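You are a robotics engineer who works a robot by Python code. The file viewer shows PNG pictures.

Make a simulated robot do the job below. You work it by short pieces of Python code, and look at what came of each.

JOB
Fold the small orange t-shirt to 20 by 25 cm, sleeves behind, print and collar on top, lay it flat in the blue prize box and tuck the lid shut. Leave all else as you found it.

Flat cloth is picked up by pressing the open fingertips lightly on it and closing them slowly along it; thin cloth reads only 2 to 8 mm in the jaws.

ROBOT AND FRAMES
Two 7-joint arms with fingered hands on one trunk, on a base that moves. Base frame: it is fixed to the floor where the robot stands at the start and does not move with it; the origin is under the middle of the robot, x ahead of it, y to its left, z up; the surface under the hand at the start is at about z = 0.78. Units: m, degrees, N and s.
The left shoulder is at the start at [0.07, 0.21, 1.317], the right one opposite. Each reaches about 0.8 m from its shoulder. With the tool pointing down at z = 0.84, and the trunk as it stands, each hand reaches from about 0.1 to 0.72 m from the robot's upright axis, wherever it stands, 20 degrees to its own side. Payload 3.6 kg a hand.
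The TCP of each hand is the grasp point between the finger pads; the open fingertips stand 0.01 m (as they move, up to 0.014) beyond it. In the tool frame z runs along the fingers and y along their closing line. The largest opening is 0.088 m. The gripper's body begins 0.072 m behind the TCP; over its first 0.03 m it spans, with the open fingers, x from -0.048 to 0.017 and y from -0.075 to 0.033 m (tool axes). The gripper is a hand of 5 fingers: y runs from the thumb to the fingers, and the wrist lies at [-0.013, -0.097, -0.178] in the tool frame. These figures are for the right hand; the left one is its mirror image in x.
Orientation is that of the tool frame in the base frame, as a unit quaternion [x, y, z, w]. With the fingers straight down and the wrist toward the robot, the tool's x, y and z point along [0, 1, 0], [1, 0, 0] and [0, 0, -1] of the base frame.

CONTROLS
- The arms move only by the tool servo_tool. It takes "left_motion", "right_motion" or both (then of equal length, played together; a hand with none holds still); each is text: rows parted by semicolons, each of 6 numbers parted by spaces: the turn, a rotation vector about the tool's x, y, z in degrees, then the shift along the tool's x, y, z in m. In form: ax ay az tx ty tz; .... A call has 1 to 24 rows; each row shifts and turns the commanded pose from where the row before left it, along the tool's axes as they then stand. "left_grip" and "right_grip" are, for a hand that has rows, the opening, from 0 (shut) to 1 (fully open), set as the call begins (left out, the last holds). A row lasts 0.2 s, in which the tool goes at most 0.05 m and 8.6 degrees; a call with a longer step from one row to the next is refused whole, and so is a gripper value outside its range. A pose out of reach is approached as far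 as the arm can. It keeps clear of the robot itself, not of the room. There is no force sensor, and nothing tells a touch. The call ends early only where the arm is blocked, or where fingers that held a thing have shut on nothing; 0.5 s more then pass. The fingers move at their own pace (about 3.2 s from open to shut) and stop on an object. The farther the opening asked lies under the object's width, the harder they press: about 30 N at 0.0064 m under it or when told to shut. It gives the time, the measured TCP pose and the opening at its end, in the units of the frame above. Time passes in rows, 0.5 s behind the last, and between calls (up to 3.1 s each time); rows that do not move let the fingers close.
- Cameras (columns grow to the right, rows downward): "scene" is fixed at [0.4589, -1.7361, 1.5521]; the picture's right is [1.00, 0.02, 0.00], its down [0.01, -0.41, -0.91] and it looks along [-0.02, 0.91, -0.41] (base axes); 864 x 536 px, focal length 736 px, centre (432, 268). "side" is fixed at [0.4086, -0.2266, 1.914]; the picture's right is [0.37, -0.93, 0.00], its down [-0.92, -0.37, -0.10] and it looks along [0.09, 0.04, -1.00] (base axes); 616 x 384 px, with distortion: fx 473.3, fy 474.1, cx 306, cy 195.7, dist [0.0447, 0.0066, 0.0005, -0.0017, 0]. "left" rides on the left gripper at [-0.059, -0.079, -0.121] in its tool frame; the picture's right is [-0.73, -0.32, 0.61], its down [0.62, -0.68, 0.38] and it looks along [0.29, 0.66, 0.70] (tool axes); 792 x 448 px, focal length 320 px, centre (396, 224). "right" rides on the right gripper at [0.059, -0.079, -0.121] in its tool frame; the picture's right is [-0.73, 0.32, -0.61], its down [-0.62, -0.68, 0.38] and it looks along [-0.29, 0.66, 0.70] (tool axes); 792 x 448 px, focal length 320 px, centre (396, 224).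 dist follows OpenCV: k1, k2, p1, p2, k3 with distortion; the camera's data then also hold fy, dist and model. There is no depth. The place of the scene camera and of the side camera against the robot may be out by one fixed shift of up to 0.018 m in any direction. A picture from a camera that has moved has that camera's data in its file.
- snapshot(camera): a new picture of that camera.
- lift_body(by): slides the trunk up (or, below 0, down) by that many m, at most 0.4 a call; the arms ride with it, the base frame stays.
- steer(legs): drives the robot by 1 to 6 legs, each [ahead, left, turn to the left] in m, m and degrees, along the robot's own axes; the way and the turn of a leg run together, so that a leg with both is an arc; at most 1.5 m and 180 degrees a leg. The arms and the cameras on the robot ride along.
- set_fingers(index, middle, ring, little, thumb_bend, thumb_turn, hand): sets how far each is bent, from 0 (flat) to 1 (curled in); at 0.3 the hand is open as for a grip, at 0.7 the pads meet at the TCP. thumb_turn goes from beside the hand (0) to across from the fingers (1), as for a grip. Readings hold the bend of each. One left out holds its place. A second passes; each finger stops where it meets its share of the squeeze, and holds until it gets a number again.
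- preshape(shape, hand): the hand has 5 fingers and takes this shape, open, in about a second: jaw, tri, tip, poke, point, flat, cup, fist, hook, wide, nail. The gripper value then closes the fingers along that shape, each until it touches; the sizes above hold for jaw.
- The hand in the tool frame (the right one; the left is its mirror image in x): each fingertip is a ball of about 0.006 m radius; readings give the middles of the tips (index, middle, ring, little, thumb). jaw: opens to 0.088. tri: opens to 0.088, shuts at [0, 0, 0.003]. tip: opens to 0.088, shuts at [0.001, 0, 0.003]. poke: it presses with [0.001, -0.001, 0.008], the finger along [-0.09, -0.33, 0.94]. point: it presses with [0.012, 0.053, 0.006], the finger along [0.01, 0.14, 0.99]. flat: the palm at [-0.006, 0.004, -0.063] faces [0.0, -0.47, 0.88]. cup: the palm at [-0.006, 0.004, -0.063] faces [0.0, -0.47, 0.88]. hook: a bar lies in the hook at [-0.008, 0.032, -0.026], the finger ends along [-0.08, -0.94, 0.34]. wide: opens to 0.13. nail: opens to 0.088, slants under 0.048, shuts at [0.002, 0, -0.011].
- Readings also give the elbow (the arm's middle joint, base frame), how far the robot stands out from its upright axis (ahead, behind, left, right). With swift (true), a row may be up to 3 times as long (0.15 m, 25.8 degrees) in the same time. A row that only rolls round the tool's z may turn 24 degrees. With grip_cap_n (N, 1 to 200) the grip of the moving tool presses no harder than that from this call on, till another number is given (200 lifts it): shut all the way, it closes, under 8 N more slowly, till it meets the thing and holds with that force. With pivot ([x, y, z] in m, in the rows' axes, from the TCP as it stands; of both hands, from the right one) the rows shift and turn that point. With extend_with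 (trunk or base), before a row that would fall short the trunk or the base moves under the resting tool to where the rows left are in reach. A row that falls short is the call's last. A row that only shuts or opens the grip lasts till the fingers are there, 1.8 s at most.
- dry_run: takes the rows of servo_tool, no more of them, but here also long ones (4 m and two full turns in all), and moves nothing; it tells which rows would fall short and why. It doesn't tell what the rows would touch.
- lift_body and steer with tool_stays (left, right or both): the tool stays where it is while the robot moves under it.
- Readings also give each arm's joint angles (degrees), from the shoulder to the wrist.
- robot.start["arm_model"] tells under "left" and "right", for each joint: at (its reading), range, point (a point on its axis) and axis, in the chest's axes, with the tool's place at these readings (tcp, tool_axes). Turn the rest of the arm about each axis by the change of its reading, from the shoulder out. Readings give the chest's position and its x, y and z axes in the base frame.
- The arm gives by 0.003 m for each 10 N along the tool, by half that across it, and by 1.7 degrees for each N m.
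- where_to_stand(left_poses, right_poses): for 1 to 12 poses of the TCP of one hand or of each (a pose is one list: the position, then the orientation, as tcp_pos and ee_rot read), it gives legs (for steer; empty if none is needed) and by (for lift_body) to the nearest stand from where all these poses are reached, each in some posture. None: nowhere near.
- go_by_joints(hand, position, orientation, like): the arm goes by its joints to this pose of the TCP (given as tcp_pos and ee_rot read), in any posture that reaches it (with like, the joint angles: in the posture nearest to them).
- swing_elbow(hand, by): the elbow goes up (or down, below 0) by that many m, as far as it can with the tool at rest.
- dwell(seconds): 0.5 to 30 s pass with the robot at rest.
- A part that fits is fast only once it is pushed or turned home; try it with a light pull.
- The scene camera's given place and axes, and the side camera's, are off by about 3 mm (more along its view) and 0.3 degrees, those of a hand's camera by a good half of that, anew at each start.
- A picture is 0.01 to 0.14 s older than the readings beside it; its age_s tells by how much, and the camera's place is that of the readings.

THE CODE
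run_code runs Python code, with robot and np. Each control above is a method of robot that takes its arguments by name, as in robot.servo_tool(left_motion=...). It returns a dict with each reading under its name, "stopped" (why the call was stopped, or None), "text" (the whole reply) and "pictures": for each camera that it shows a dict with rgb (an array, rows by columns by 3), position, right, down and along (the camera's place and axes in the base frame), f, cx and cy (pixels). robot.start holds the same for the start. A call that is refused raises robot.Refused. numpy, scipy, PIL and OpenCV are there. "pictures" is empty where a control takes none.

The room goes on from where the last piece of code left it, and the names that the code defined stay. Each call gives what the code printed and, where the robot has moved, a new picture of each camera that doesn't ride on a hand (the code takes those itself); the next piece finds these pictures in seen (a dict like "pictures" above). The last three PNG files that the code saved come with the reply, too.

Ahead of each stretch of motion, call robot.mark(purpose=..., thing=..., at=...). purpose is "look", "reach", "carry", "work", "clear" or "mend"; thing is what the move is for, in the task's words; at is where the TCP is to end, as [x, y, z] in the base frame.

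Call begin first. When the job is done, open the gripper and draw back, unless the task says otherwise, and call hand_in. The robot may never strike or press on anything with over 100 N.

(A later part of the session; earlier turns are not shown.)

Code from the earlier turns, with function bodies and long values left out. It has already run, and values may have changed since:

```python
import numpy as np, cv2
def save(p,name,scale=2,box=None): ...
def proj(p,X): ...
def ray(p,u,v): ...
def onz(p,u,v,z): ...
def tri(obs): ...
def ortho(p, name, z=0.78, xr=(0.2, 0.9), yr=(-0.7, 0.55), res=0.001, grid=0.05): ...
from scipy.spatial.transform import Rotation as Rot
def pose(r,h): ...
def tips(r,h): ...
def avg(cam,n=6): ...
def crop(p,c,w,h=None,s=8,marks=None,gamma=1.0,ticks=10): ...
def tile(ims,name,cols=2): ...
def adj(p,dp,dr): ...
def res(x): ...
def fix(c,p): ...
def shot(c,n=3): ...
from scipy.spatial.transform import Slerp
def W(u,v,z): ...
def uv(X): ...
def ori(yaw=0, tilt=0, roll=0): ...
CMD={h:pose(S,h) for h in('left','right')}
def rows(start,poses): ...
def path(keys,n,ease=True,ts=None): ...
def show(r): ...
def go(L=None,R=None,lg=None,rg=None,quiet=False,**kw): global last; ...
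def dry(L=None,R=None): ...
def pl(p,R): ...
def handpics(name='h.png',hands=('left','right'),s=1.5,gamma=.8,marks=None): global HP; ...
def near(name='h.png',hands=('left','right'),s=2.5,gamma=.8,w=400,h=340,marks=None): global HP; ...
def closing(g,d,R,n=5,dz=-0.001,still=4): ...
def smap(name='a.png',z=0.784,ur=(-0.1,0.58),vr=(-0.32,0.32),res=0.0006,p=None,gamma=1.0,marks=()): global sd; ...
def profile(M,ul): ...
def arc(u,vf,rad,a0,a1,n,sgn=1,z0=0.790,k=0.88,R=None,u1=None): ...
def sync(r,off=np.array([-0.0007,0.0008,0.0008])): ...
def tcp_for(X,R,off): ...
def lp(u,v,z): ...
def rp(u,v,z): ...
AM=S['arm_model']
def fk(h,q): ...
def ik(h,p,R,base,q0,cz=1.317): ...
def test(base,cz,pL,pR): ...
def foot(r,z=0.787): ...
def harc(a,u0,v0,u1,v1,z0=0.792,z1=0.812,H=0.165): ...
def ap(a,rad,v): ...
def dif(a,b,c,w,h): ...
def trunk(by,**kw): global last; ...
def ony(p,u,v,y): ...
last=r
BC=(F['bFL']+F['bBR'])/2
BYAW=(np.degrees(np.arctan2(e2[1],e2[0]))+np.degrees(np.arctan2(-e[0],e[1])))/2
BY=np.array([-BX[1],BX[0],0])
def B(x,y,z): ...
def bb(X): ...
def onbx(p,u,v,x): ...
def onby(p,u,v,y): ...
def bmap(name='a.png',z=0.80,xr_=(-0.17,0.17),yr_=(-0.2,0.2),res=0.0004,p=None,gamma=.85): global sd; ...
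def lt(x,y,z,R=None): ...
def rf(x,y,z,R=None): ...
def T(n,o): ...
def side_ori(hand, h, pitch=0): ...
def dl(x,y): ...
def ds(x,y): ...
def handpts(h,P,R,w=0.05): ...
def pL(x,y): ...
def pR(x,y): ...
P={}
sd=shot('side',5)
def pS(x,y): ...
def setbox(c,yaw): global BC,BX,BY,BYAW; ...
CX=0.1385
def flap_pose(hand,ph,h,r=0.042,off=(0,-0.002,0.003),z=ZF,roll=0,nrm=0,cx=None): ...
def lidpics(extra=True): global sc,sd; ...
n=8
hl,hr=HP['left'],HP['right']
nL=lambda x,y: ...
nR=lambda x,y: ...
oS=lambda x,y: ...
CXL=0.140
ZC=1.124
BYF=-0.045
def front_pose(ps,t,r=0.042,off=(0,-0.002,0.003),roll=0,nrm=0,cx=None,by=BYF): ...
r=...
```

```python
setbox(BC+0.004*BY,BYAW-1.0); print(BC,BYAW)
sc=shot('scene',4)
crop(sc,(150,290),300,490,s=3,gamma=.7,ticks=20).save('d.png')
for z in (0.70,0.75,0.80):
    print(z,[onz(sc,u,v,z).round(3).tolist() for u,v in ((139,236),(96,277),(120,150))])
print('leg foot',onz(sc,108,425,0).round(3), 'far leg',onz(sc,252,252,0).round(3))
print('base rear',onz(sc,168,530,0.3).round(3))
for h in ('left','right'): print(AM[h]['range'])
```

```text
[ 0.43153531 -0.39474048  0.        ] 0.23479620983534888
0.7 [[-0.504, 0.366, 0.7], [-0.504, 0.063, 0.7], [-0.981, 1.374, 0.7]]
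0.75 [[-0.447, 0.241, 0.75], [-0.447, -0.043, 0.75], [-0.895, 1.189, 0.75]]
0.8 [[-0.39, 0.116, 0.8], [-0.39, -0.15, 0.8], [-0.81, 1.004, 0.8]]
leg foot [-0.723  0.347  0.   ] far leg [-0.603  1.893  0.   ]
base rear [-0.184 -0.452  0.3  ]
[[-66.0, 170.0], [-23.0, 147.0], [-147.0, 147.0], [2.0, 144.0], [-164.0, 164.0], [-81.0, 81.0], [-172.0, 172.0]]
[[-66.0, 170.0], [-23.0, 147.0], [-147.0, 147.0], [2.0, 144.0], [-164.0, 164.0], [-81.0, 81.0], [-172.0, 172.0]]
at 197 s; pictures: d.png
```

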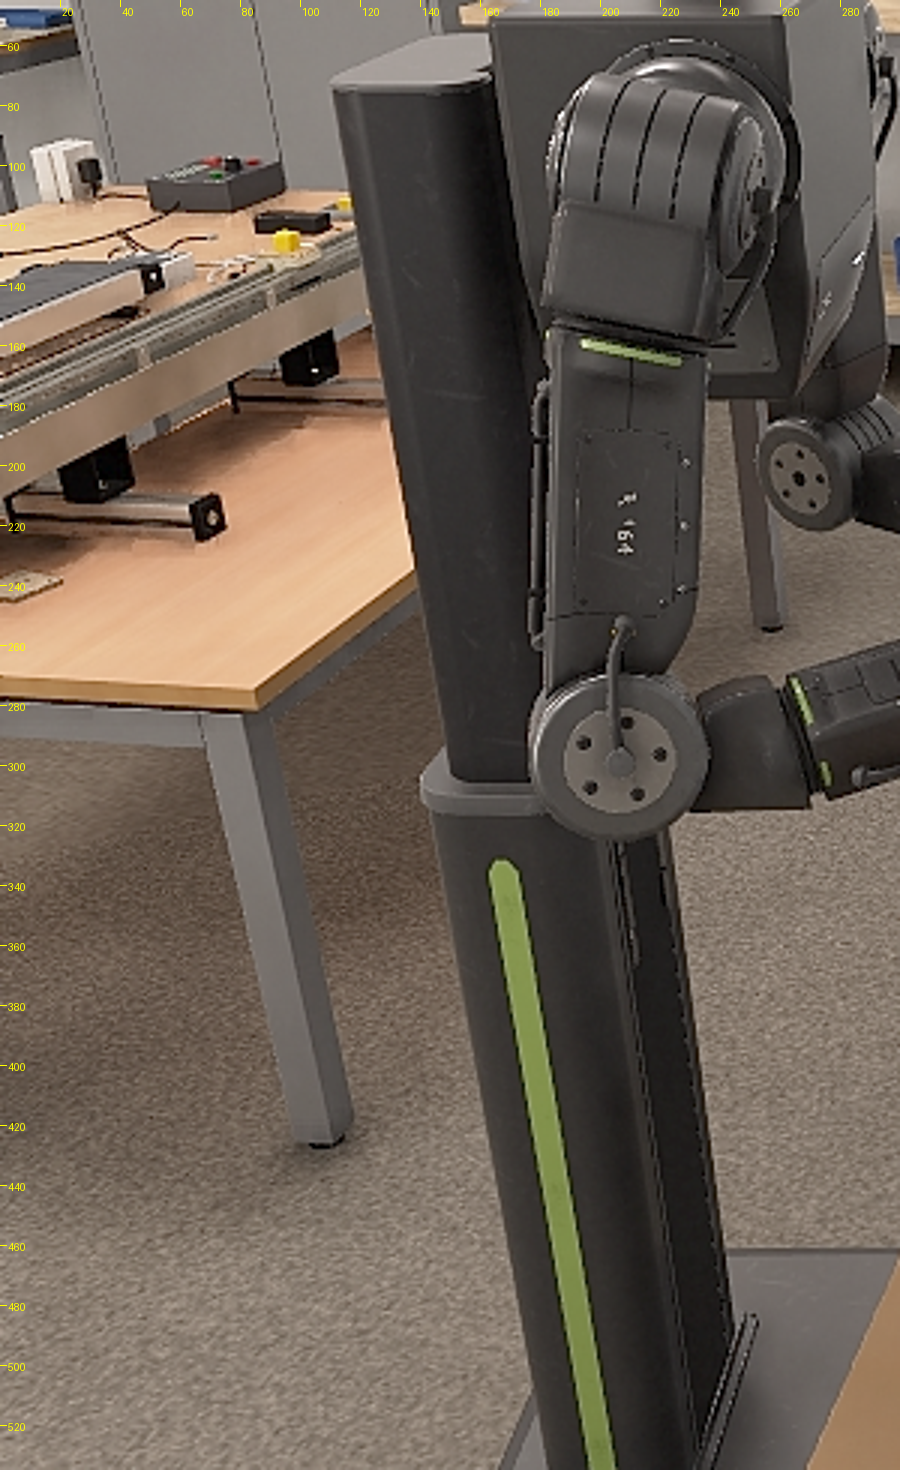

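```python
LL=0.278; HX=0.1425; HZ=0.846
def lidpt(th,s,w,by):
    a=np.radians(th); return B(HX-s*np.cos(a)-w*np.sin(a),by,HZ+s*np.sin(a)-w*np.cos(a))
print(side_ori('right',20,25).apply([0,0,1]).round(2),side_ori('left',20,25).apply([0,0,1]).round(2),side_ori('right',20,-25).apply([0,0,1]).round(2))
qR=last['right_joint angles'];qL=last['left_joint angles']
for bx_,cz in ((-0.09,1.30),(-0.14,1.30),(-0.14,1.22),(-0.18,1.25)):
    base=(bx_,-0.367,2.4); print('---',bx_,cz)
    q=qR
    for nm,(p,R) in (('f0',front_pose(0,20)),('f70',front_pose(75,68)),('f140',front_pose(140,95,off=(0,0.017,0.003),nrm=0.0075)),('s90',(lidpt(90,0.235,0.04,-0.145),side_ori('right',30,10))),('s50',(lidpt(50,0.235,0.04,-0.145),side_ori('right',25,20))),('s14',(lidpt(14,0.235,0.04,-0.145),side_ori('right',20,25))),('push',(B(-0.15,-0.05,0.868),ori(BYAW,60,0))),('press',(B(-0.12,-0.03,0.85),ori(BYAW,35,0)))):
        q,e,o=ik('right',p,R,base,q,cz); print(nm,q.round(0),round(e,1))
    q=qL
    for nm,(p,R) in (('s90',(lidpt(90,0.235,0.04,0.145),side_ori('left',30,10))),('s14',(lidpt(14,0.235,0.04,0.145),side_ori('left',20,25))),('top',(lidpt(14,0.15,0,0.04),ori(BYAW-30,30,0)))):
        q,e,o=ik('left',p,R,base,q,cz); print('L',nm,q.round(0),round(e,1))
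```

```text
[ 0.31  0.85 -0.42] [ 0.31 -0.85 -0.42] [0.31 0.85 0.42]
--- -0.09 1.3
f0 [  43.  -12.   -7.   94.  163.   80. -171.] 7.4
f70 [   8.  -18.   -5.  106.  152.   10. -171.] 0.0
f140 [  15.  -22.   14.   72.  148.  -49. -171.] 9.8
s90 [ 31.  53. -47.  99. 163.  15. -20.] 0.0
s50 [ -1.  61. -35. 117. 146.  17. -16.] 0.0
s14 [  5.  58. -58.  99.  87.  22.  34.] 0.0
push [-17.  20. -47.  94.  67.  59. -58.] 0.0
press [-11.  21. -48. 105. 112.  52. -94.] 0.0
L s90 [ 39.  41. -56.  97. -14. -22. 153.] 0.0
L s14 [ -6.  36. -37.  99. -38.  -5. 139.] 0.0
L top [ 36.  29. -77.  92. -25. -32.  77.] 0.0
--- -0.14 1.3
f0 [  51.  -13.   -4.   78.  163.   74. -171.] 5.2
f70 [  18.  -19.   -0.   94.  152.    7. -171.] 0.0
f140 [  28.  -22.   25.   56.  142.  -55. -171.] 10.7
s90 [ 41.  48. -54.  86. 163.  10. -18.] 0.0
s50 [ 15.  60. -46. 108. 150.  15. -16.] 0.0
s14 [ 19.  56. -69.  91.  89.  22.  40.] 0.0
push [ -3.  24. -58.  90.  81.  64. -61.] 0.0
press [  4.  24. -57. 100. 122.  57. -91.] 0.0
L s90 [ 48.  36. -62.  83. -16. -16. 159.] 0.0
L s14 [  5.  36. -43.  91. -39.  -4. 145.] 0.0
L top [ 46.  25. -86.  81. -25. -27.  88.] 0.0
--- -0.14 1.22
f0 [  61.  -13.   -3.   76.  163.   80. -171.] 9.3
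f70 [  24.  -13.   -7.  101.  150.   23. -165.] 0.0
f140 [  24.  -22.   13.   74.  147.  -38. -171.] 6.5
s90 [ 69.  57. -83.  95. 163.  17.   1.] 0.0
s50 [ 58.  73. -88. 119. 152.  25.   1.] 0.0
s14 [ 41.  67. -91. 108. 115.  28.  24.] 0.0
push [  3.  34. -66. 110.  95.  71. -77.] 0.0
press [  11.   31.  -63.  116.  134.   70. -100.] 0.0
L s90 [ 56.  40. -63.  92.   6. -24. 143.] 0.0
L s14 [ 15.  49. -54. 108. -23. -18. 142.] 0.0
L top [ 58.  31. -91.  95. -10. -36.  82.] 0.0
--- -0.18 1.25
f0 [  65.  -13.    0.   62.  163.   71. -171.] 4.8
f70 [  28.  -18.    1.   89.  153.   12. -171.] 0.0
f140 [  36.  -22.   27.   53.  140.  -50. -171.] 9.3
s90 [ 61.  48. -72.  80. 163.   9.  -6.] 0.0
s50 [ 45.  65. -73. 108. 153.  19.  -5.] 0.0
s14 [ 31.  59. -75.  96. 105.  18.  30.] 0.0
push [ 11.  31. -69.  98.  98.  70. -70.] 0.0
press [ 19.  30. -67. 105. 137.  66. -93.] 0.0
L s90 [ 61.  34. -71.  77.  -6. -15. 159.] 0.0
L s14 [ 22.  44. -59.  95. -33. -13. 155.] 0.0
L top [  64.   24. -102.   80.  -18.  -29.   99.] 0.0
at 197 s; pictures: none, as the robot has not moved
```

```python
def front_pose(ps,t,r=0.042,off=(0,-0.002,0.003),roll=0,nrm=0,cx=None,by=0.04):
    a=np.radians(ps); cx=CXL if cx is None else cx
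    X=B(cx-r*np.sin(a)+nrm*np.cos(a),by,ZC+r*np.cos(a)+nrm*np.sin(a))-np.array([-0.001,0.002,0.0015])
    R=ori(BYAW,t,0)*Rot.from_euler('z',roll,degrees=True); return (X-R.apply(np.array(off)),R)
for bx_,cz in ((-0.09,1.30),(-0.13,1.30),(-0.17,1.30)):
    base=(bx_,-0.367,2.4); print('---',bx_,cz)
    q=qL
    for nm,(p,R) in (('f0',front_pose(0,18)),('f70',front_pose(75,68)),('f140',front_pose(140,92,off=(0,0.017,0.003),nrm=0.0075)),('s90',(lidpt(90,0.235,0.04,0.145),side_ori('left',30,10))),('s50',(lidpt(50,0.235,0.04,0.145),side_ori('left',25,20))),('s14',(lidpt(14,0.235,0.04,0.145),side_ori('left',20,25))),('push',(B(-0.15,0.04,0.868),ori(BYAW,60,0))),('push side',(B(-0.15,0.04,0.868),side_ori('left',80,0)*Rot.from_euler('y',0,degrees=True))),('push yaw',(B(-0.15,0.04,0.868),ori(BYAW-30,60,0))),('press',(B(-0.12,0.03,0.85),ori(BYAW-20,35,0)))):
        q,e,o=ik('left',p,R,base,q,cz); print('L',nm,q.round(0),round(e,1))
    q=qR
    for nm,(p,R) in (('s90',(lidpt(90,0.235,0.04,-0.145),side_ori('right',30,10))),('s14',(lidpt(14,0.235,0.04,-0.145),side_ori('right',20,25))),('top',(lidpt(14,0.15,0,-0.03),side_ori('right',20,60)))):
        q,e,o=ik('right',p,R,base,q,cz); print('R',nm,q.round(0),round(e,1))
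```

```text
--- -0.09 1.3
L f0 [ 85.  13. -81.  80.  33. -73.  69.] 0.0
L f70 [ 53.  18. -78.  95. -51. -71.  94.] 0.0
L f140 [  39.    5.  -70.   61. -101.  -71.  128.] 0.0
L s90 [ 47.  44. -68.  97. -24. -24. 170.] 0.0
L s50 [ 32.  56. -72. 117. -35. -32. 169.] 0.0
L s14 [ -1.  41. -45.  99. -65. -10. 171.] 0.0
L push [ -10.   10.  -56.   85. -113.  -61.  117.] 0.0
L push side [-13.  -1. -53.  89. -90. -76. 171.] 61.5
L push yaw [   1.   29.  -66.   91. -118.  -44.  137.] 0.0
L press [ 12.  27. -73. 101. -56. -47.  88.] 0.0
R s90 [ 31.  53. -48.  99. 163.  15. -20.] 0.0
R s14 [ 15.  60. -72.  99.  92.  28.  34.] 0.0
R top [  85.   26. -146.   99.  163.   47.    7.] 33.1
--- -0.13 1.3
L f0 [ 71.   3. -55.  66.  17. -73.  48.] 0.0
L f70 [ 56.  15. -79.  85. -50. -66.  98.] 0.0
L f140 [  45.   -1.  -72.   45. -100.  -72.  136.] 0.0
L s90 [ 51.  39. -69.  86. -24. -19. 171.] 0.0
L s50 [ 37.  52. -74. 109. -31. -28. 168.] 0.0
L s14 [  7.  39. -49.  93. -61.  -8. 171.] 0.0
L push [  -3.   10.  -58.   82. -107.  -61.  116.] 0.0
L push side [-10.  -5. -47.  86. -90. -69. 171.] 59.5
L push yaw [   5.   26.  -63.   87. -120.  -40.  142.] 0.0
L press [ 17.  25. -73.  96. -52. -45.  89.] 0.0
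R s90 [ 40.  49. -54.  89. 161.  11. -16.] 0.0
R s14 [ 24.  57. -78.  93.  93.  27.  38.] 0.0
R top [  85.   23. -146.   90.  163.   39.   10.] 33.3
--- -0.17 1.3
L f0 [ 69. -12. -29.  48.  -2. -65.  30.] 0.0
L f70 [ 46.   6. -57.  73. -63. -49.  94.] 0.0
L f140 [  53.  -15.  -73.   11. -102.  -72.  155.] 3.4
L s90 [ 54.  33. -68.  74. -24. -13. 171.] 0.0
L s50 [ 42.  48. -74. 101. -28. -24. 167.] 0.0
L s14 [ 12.  35. -48.  86. -48.  -4. 158.] 0.0
L push [   5.   10.  -62.   77. -100.  -62.  116.] 0.0
L push side [ -7.  -8. -41.  81. -90. -64. 171.] 58.4
L push yaw [   9.   24.  -61.   82. -122.  -37.  146.] 0.0
L press [ 24.  24. -75.  90. -49. -42.  91.] 0.0
R s90 [ 47.  44. -59.  77. 155.   6.  -8.] 0.0
R s14 [ 33.  54. -85.  86.  92.  25.  45.] 0.0
R top [  85.   20. -146.   79.  163.   30.   13.] 31.9
at 197 s; pictures: none, as the robot has not moved
```

```python
robot.mark(purpose='clear',thing='side flaps of the box lid (step back for the front flap)',at=(CMD['left'][0]+[-0.13,-0.005,0]).tolist())
last=robot.steer(legs=[[-0.13,0,0]]); sync(last,np.array([-0.001,0.002,0.0013])); show(last)
g=front_pose(0,20,roll=4.5); p0,R0=CMD['left']
S=Slerp([0,1],Rot.from_quat([R0.as_quat(),g[1].as_quat()]))
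pre=(g[0]+[-0.009,0,0.034],g[1])
ks=[(p0,R0),(B(0.03,0.10,1.14),S(0.5)),(B(0.095,0.05,1.21),S(0.9)),pre]
L=path(ks,18,ts=[0,2.6,4.8,5.7])
for Pp,R in L:
    q=handpts('left',Pp,R,0.04); d=np.hypot(q[:,0]-0.14,np.maximum(q[:,2]-1.179,0)); print(bb(Pp).round(3),d.min().round(3))
r=dry(L+path([pre,g],4))
```

```text
t 198.2 stopped None base [-0.1237, -0.3656, 2.4] chest z 1.2995
left tcp [ 0.3928 -0.2483  1.0388] err mm [-1.   2.   1.3] rot err 0.0 w 0.0469 bend [0.48, 0.48, 0.48, 0.47, 0.48, 1.0] 
   q [-6.6, 6.8, -27.5, 111.8, -71.1, -39.6, 159.5] elbow [-0.074, -0.13, 0.992]
right tcp [ 0.3999 -0.555   1.0379] err mm [-1.   2.   1.3] rot err 0.0 w 0.0469 bend [0.48, 0.48, 0.48, 0.48, 0.5, 1.0] 
   q [-12.2, 17.6, -14.3, 116.9, 119.8, 33.2, -18.7] elbow [-0.078, -0.66, 1.006]
[-0.033  0.142  1.045] 0.155
[-0.027  0.139  1.055] 0.149
[-0.021  0.135  1.066] 0.142
[-0.013  0.13   1.078] 0.133
[-0.005  0.124  1.092] 0.123
[0.005 0.118 1.106] 0.113
[0.015 0.111 1.12 ] 0.101
[0.026 0.103 1.134] 0.09
[0.037 0.095 1.149] 0.078
[0.048 0.085 1.166] 0.066
[0.059 0.075 1.183] 0.057
[0.07  0.066 1.197] 0.048
[0.081 0.058 1.206] 0.041
[0.093 0.051 1.21 ] 0.037
[0.104 0.046 1.21 ] 0.033
[0.115 0.043 1.208] 0.031
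[0.125 0.04  1.205] 0.032
[0.133 0.038 1.202] 0.032
every row is in reach
left fingertips at the last pose, as now bent (base frame): [[0.598, -0.362, 1.179], [0.599, -0.348, 1.179], [0.599, -0.334, 1.182], [0.599, -0.323, 1.193], [0.542, -0.353, 1.158]]
at 198 s; pictures: scene, side
```

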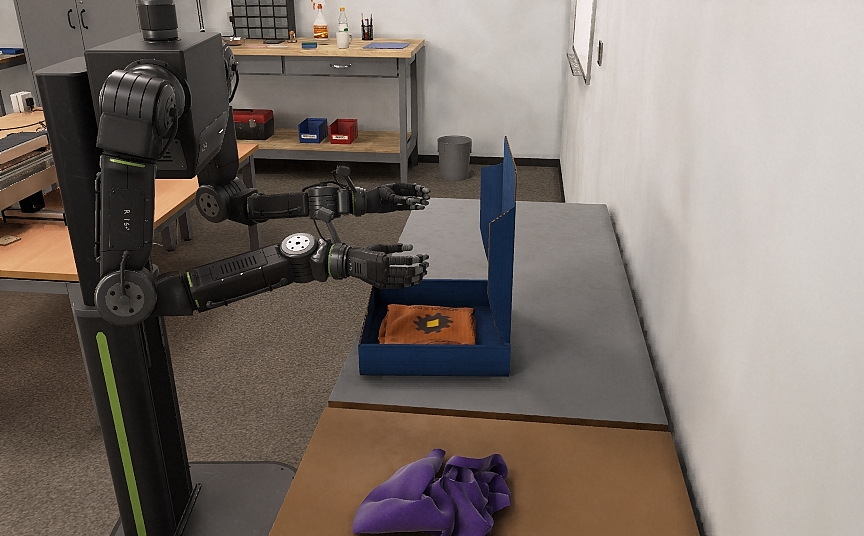

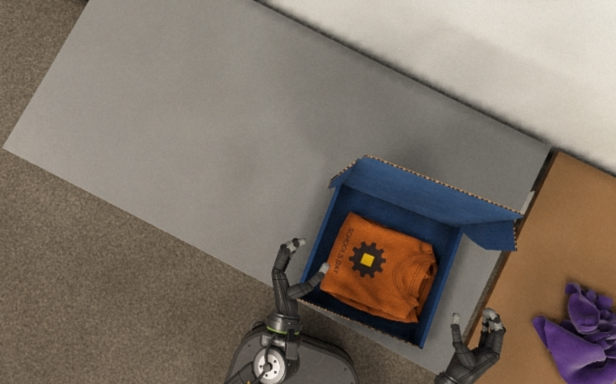

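```python
robot.mark(purpose='reach',thing='front tuck flap of the box lid',at=g[0].tolist())
go(L,lg=0.45)
mk=[B(0.1385,y,z) for y in (0.137,0.04,-0.137) for z in (1.124,1.179)]
handpics('h.png',marks=mk); lidpics()
```

```text
t 202.3 stopped None base [-0.1239, -0.3656, 2.4] chest z 1.299
left tcp [ 0.5597 -0.3544  1.2055] err mm [-4.5  1.9  3.5] rot err 0.4 w 0.0396 bend [0.52, 0.52, 0.52, 0.52, 0.52, 1.0] 
   q [81.0, 11.2, -68.2, 76.8, 29.2, -73.3, 54.2] elbow [0.238, -0.107, 1.262]
right tcp [ 0.3963 -0.5551  1.0396] err mm [-4.6  1.9  3. ] rot err 0.2 w 0.0469 bend [0.48, 0.48, 0.48, 0.48, 0.5, 1.0] 
   q [-12.5, 17.7, -14.3, 117.3, 119.8, 33.3, -18.8] elbow [-0.08, -0.66, 1.006]
at 202 s; pictures: scene, side, h.png, a.png
```

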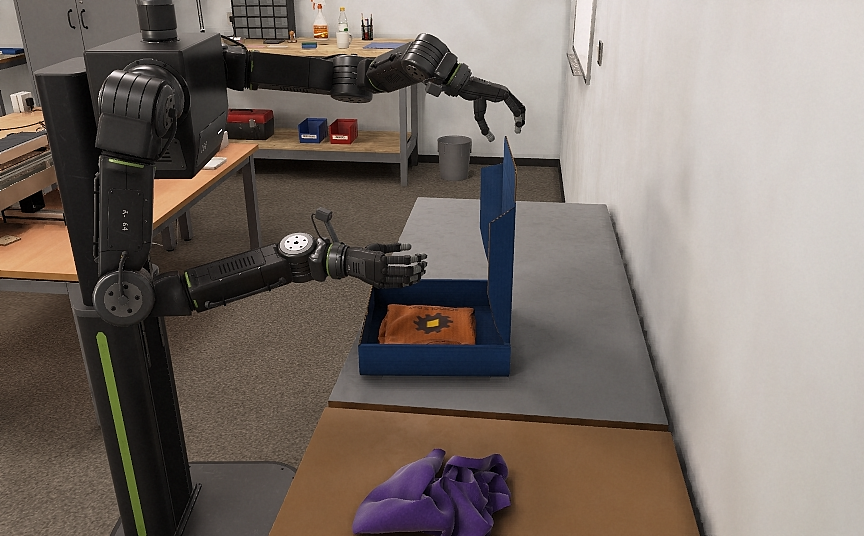

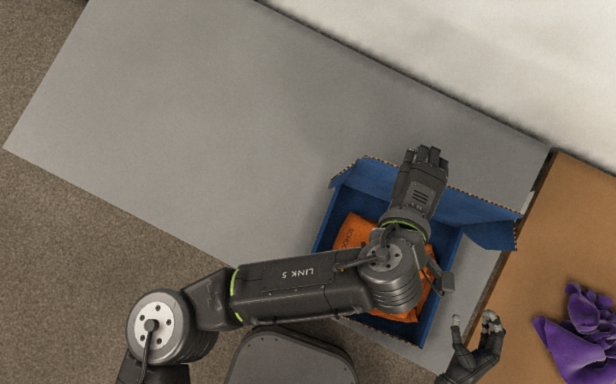

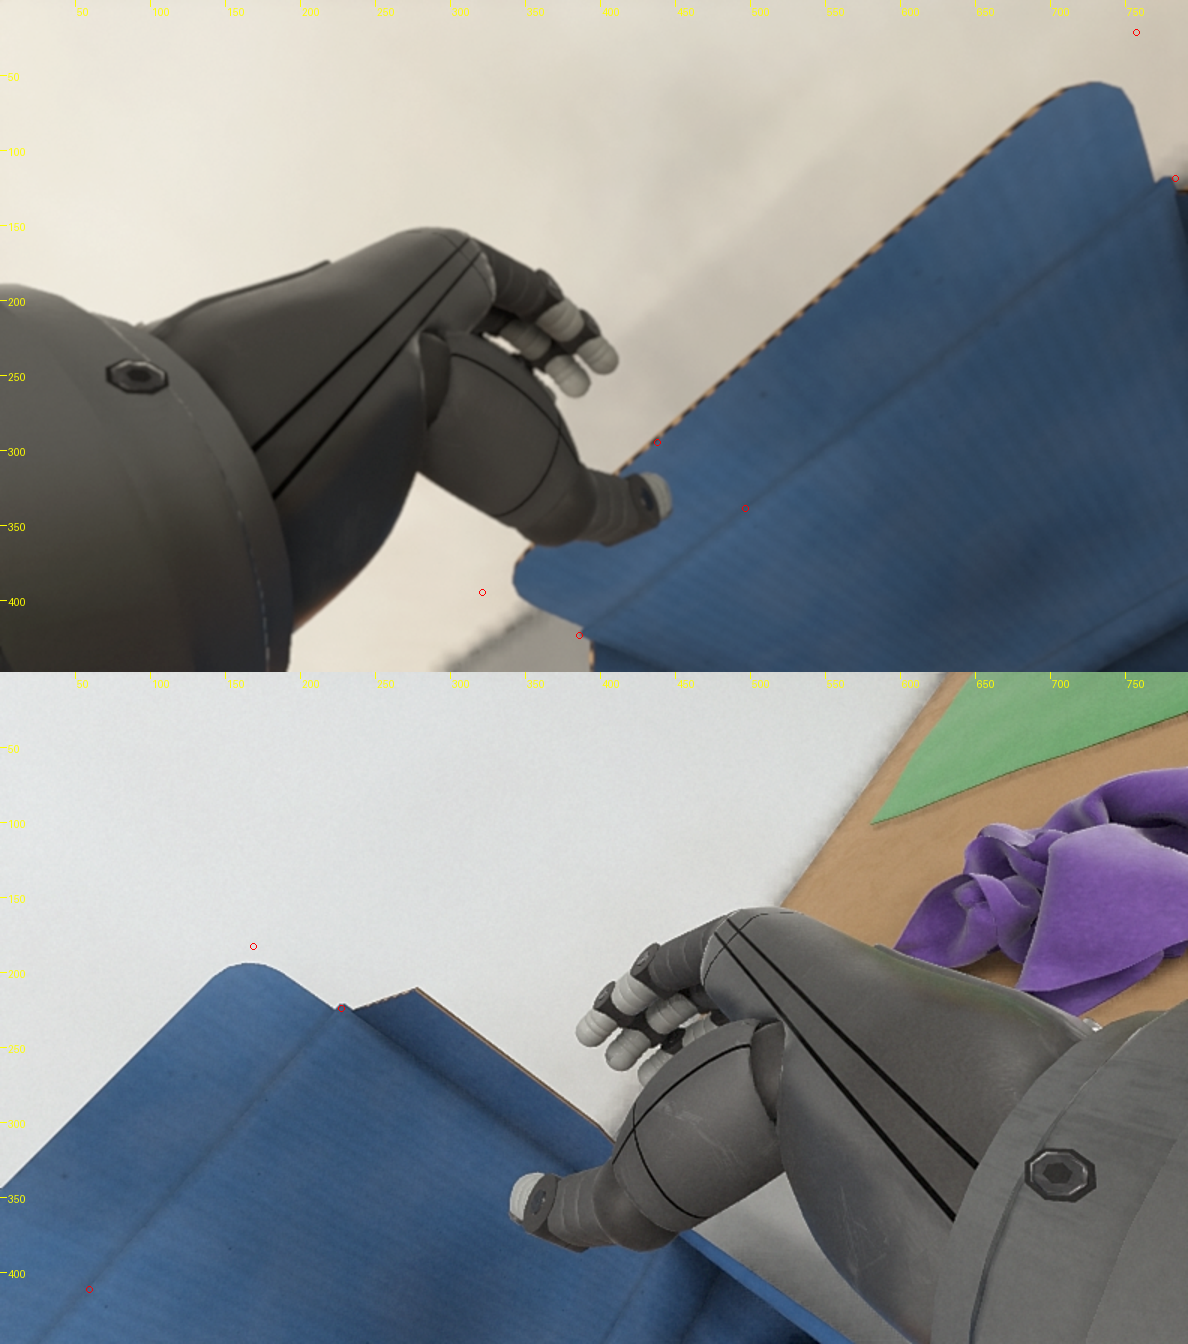

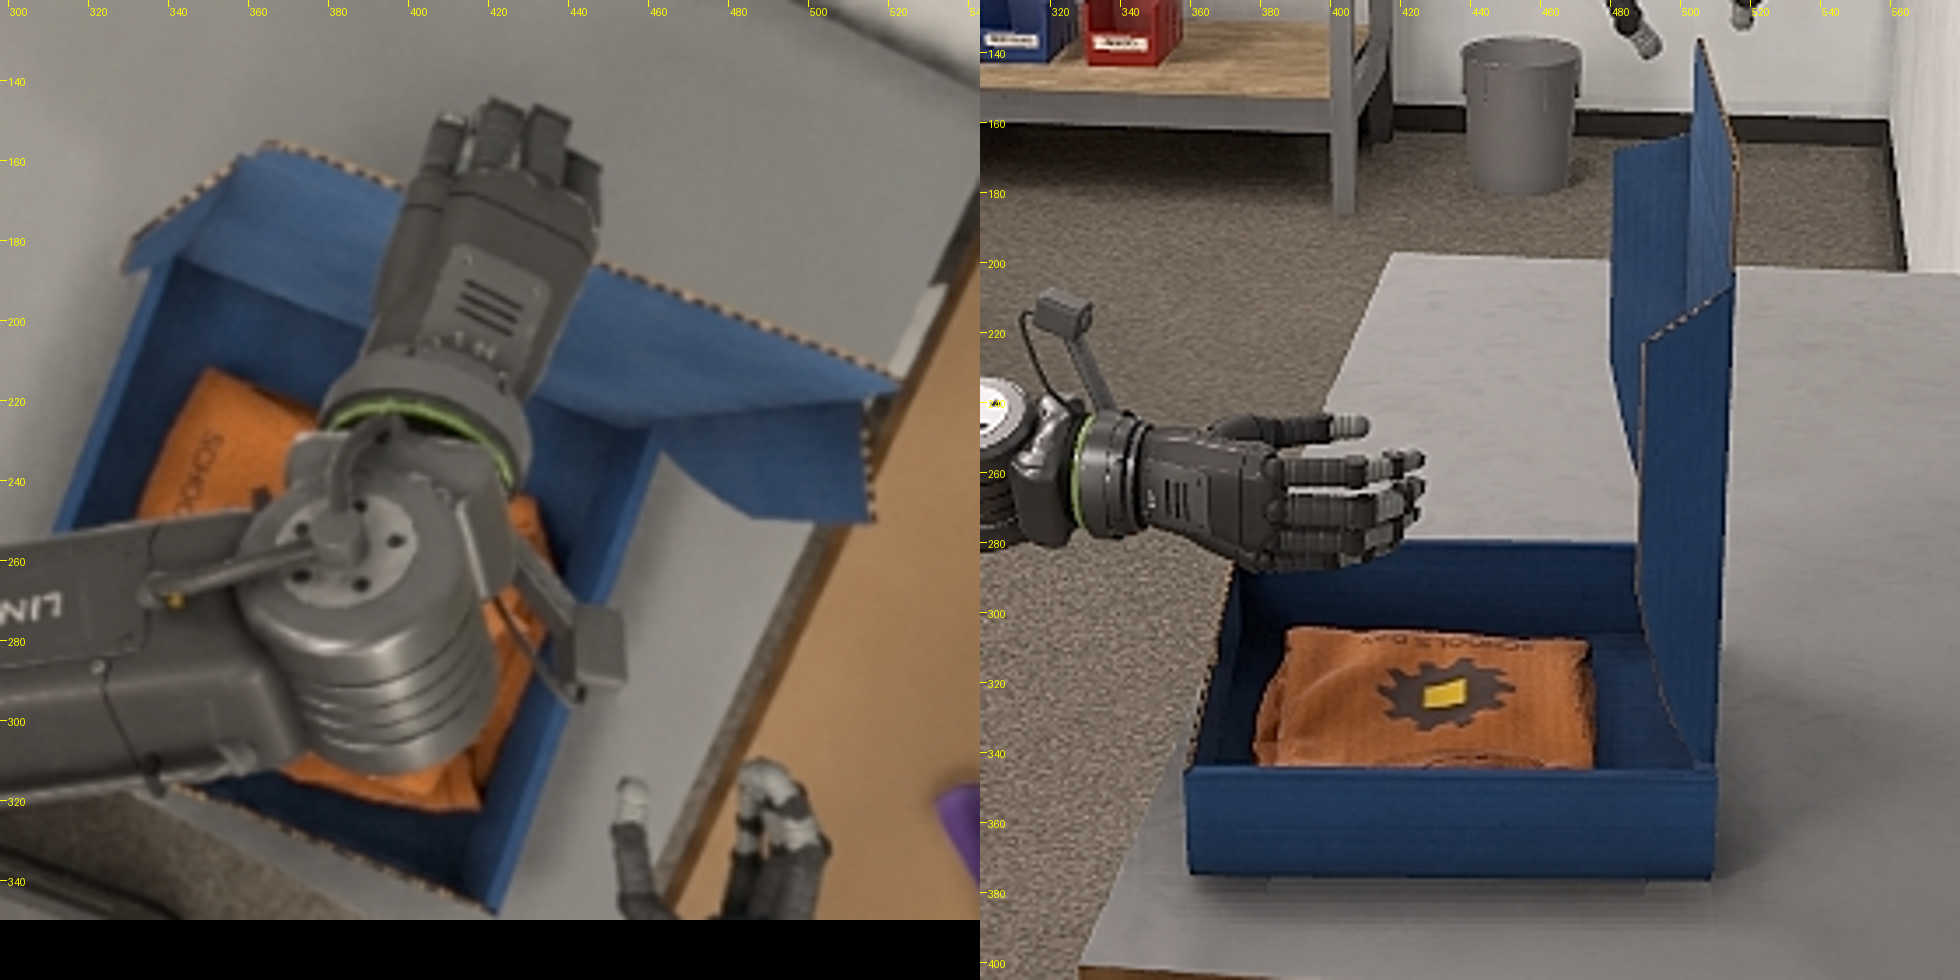

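```python
for h in ('left','right'):
    CMD[h]=(CMD[h][0]+np.array([-0.0036,0,0.0018]),CMD[h][1])
g=front_pose(3,20,roll=4.5)
L=path([CMD['left'],g],4)
n=11; L2=[]
for i in range(1,n+1):
    s_=i/n; s_=0.5*s_+0.25*(1-np.cos(np.pi*s_))
    L2.append(front_pose(3+77*s_,20+50*s_,roll=4.5))
r=dry(L+L2)
if 'every row' in r['text']:
    go(L,lg=0.25,quiet=True)
    go([CMD['left']],lg=0,grip_cap_n=8)
    print(np.array([bb(x) for x in tips(last,'left')]).round(4))
    robot.mark(purpose='work',thing='front tuck flap of the box lid (fold it over)',at=L2[-1][0].tolist())
    go(L2)
    print(np.array([bb(x) for x in tips(last,'left')]).round(4))
    handpics('h.png'); lidpics()
```

```text
every row is in reach
left fingertips at the last pose, as now bent (base frame): [[0.539, -0.362, 1.156], [0.54, -0.348, 1.158], [0.537, -0.334, 1.16], [0.529, -0.322, 1.166], [0.521, -0.353, 1.109]]
t 205.6 stopped None base [-0.1239, -0.3656, 2.4] chest z 1.2987
left tcp [ 0.57   -0.3549  1.1694] err mm [-1.   1.4  1.5] rot err 0.1 w 0.001 bend [0.71, 0.71, 0.71, 0.71, 0.68, 1.0] 
   q [80.4, 11.3, -73.6, 73.8, 29.0, -67.9, 57.7] elbow [0.238, -0.108, 1.256]
right tcp [ 0.3964 -0.5552  1.0396] err mm [-0.9  1.8  1.2] rot err 0.2 w 0.0469 bend [0.48, 0.48, 0.48, 0.48, 0.5, 1.0] 
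   q [-12.4, 17.7, -14.3, 117.4, 119.9, 33.4, -18.8] elbow [-0.08, -0.66, 1.005]
[[0.1428 0.034  1.1675]
 [0.1435 0.0481 1.1693]
 [0.1423 0.0624 1.1702]
 [0.1417 0.0743 1.181 ]
 [0.1322 0.0406 1.1643]]
t 208.3 stopped None base [-0.1239, -0.3656, 2.4] chest z 1.2989
left tcp [ 0.5262 -0.3549  1.1382] err mm [-2.7  1.6  5.5] rot err 0.4 w 0.0002 bend [0.68, 0.7, 0.7, 0.71, 0.71, 1.0] 
   q [60.7, 17.8, -86.3, 88.0, -48.8, -69.0, 99.4] elbow [0.197, -0.076, 1.154]
right tcp [ 0.3955 -0.5548  1.04  ] err mm [-1.8  2.2  1.6] rot err 0.2 w 0.0469 bend [0.48, 0.48, 0.48, 0.48, 0.5, 1.0] 
   q [-12.3, 17.7, -14.3, 117.1, 119.9, 33.3, -18.8] elbow [-0.079, -0.66, 1.005]
[[0.1006 0.0334 1.1437]
 [0.1002 0.048  1.1432]
 [0.0985 0.0626 1.1442]
 [0.0887 0.0748 1.1492]
 [0.0958 0.0401 1.1327]]
at 208 s; pictures: scene, side, h.png, a.png
```

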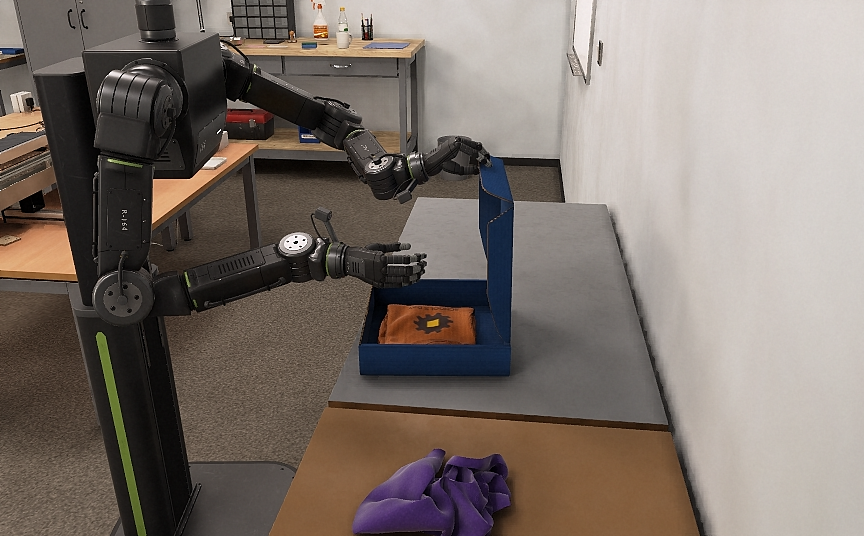

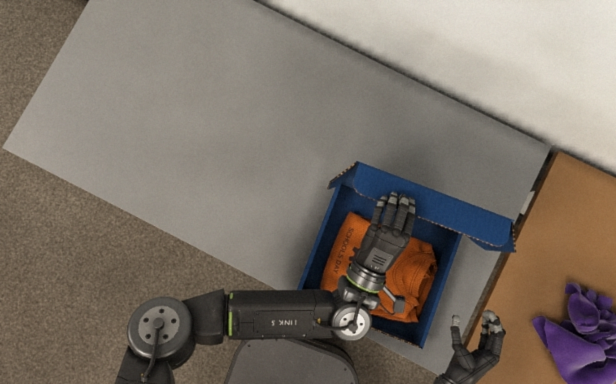

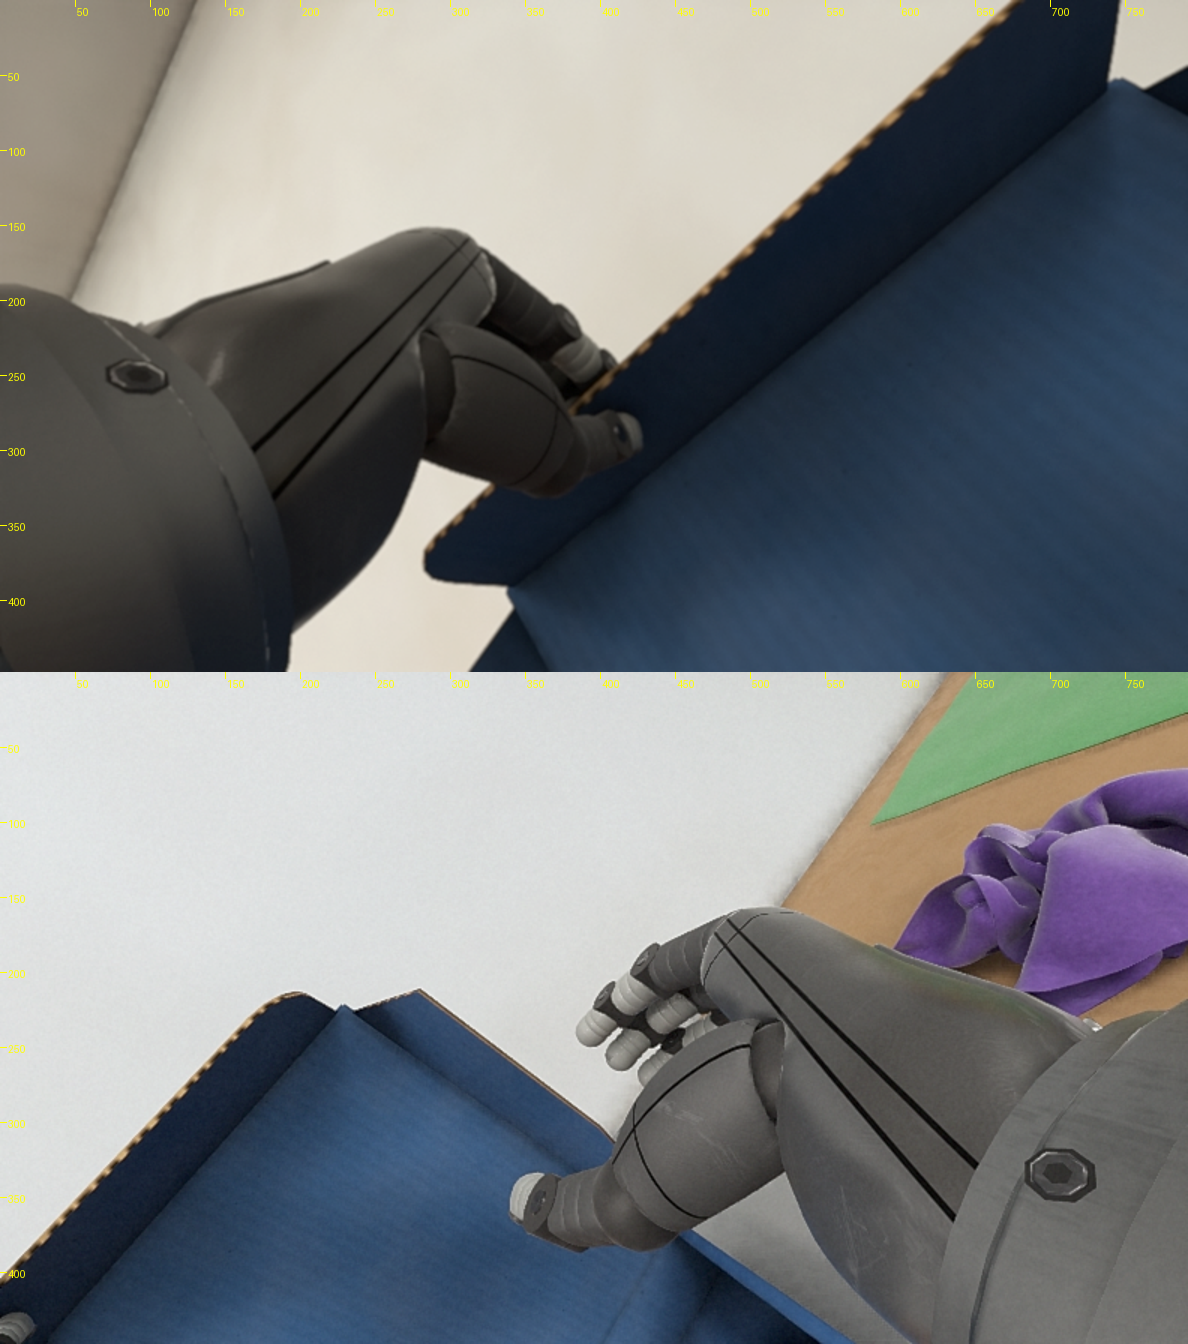

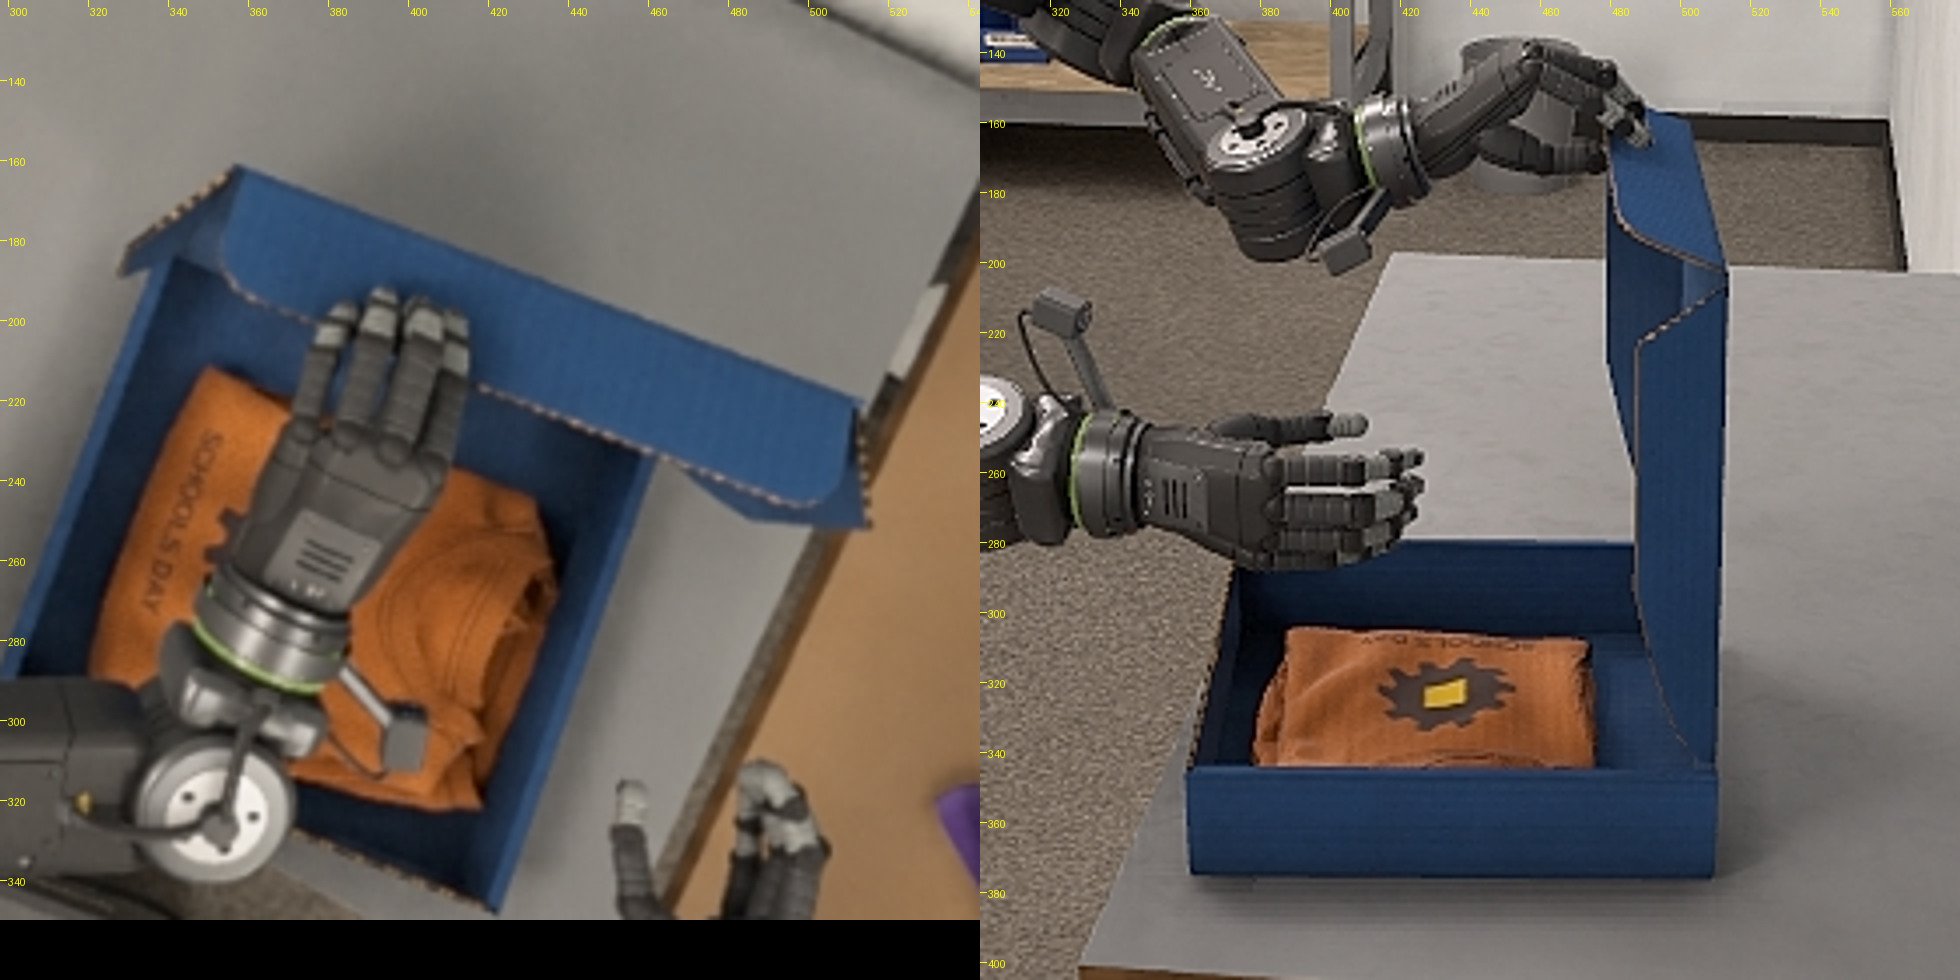

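```python
n=10; L=[]
for i in range(1,n+1):
    s_=i/n; o=min(1,i/4)
    p,R=front_pose(74+51*s_,70+16*s_,r=0.041-0.003*s_,roll=4.5*(1-s_),off=(0,0.0055+0.0115*o,0.003),nrm=0.0075,cx=0.139)
    L.append((p+[0.001,0,-0.004],R))
print(bb(CMD['left'][0]).round(4),[bb(x[0]).round(3).tolist() for x in L])
r=dry(L)
if 'every row' in r['text']:
    go(L,lg=0.25)
    print(np.array([bb(x) for x in tips(last,'left')]).round(4))
    handpics('h.png'); lidpics()
```

```text
[0.0975 0.0378 1.1327] [[0.097, 0.039, 1.127], [0.095, 0.039, 1.12], [0.094, 0.039, 1.114], [0.094, 0.039, 1.107], [0.094, 0.039, 1.103], [0.095, 0.039, 1.1], [0.096, 0.038, 1.096], [0.098, 0.038, 1.093], [0.099, 0.038, 1.089], [0.101, 0.038, 1.086]]
every row is in reach
left fingertips at the last pose, as now bent (base frame): [[0.537, -0.36, 1.094], [0.535, -0.346, 1.093], [0.534, -0.332, 1.092], [0.522, -0.319, 1.093], [0.534, -0.355, 1.082]]
t 210.9 stopped None base [-0.1239, -0.3656, 2.4] chest z 1.2989
left tcp [ 0.5304 -0.3551  1.0913] err mm [-2.4  1.2  5.2] rot err 0.8 w 0.0224 bend [0.61, 0.59, 0.6, 0.6, 0.6, 1.0] 
   q [47.5, 8.0, -78.4, 63.6, -84.6, -70.2, 123.6] elbow [0.166, -0.129, 1.095]
right tcp [ 0.3958 -0.5552  1.04  ] err mm [-1.5  1.8  1.6] rot err 0.2 w 0.0469 bend [0.48, 0.48, 0.48, 0.48, 0.5, 1.0] 
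   q [-12.3, 17.7, -14.3, 117.1, 119.9, 33.3, -18.8] elbow [-0.079, -0.66, 1.005]
[[0.1026 0.0342 1.1075]
 [0.1029 0.049  1.1096]
 [0.0996 0.062  1.1087]
 [0.0897 0.075  1.1111]
 [0.0999 0.0389 1.0735]]
at 211 s; pictures: scene, side, h.png, a.png
```

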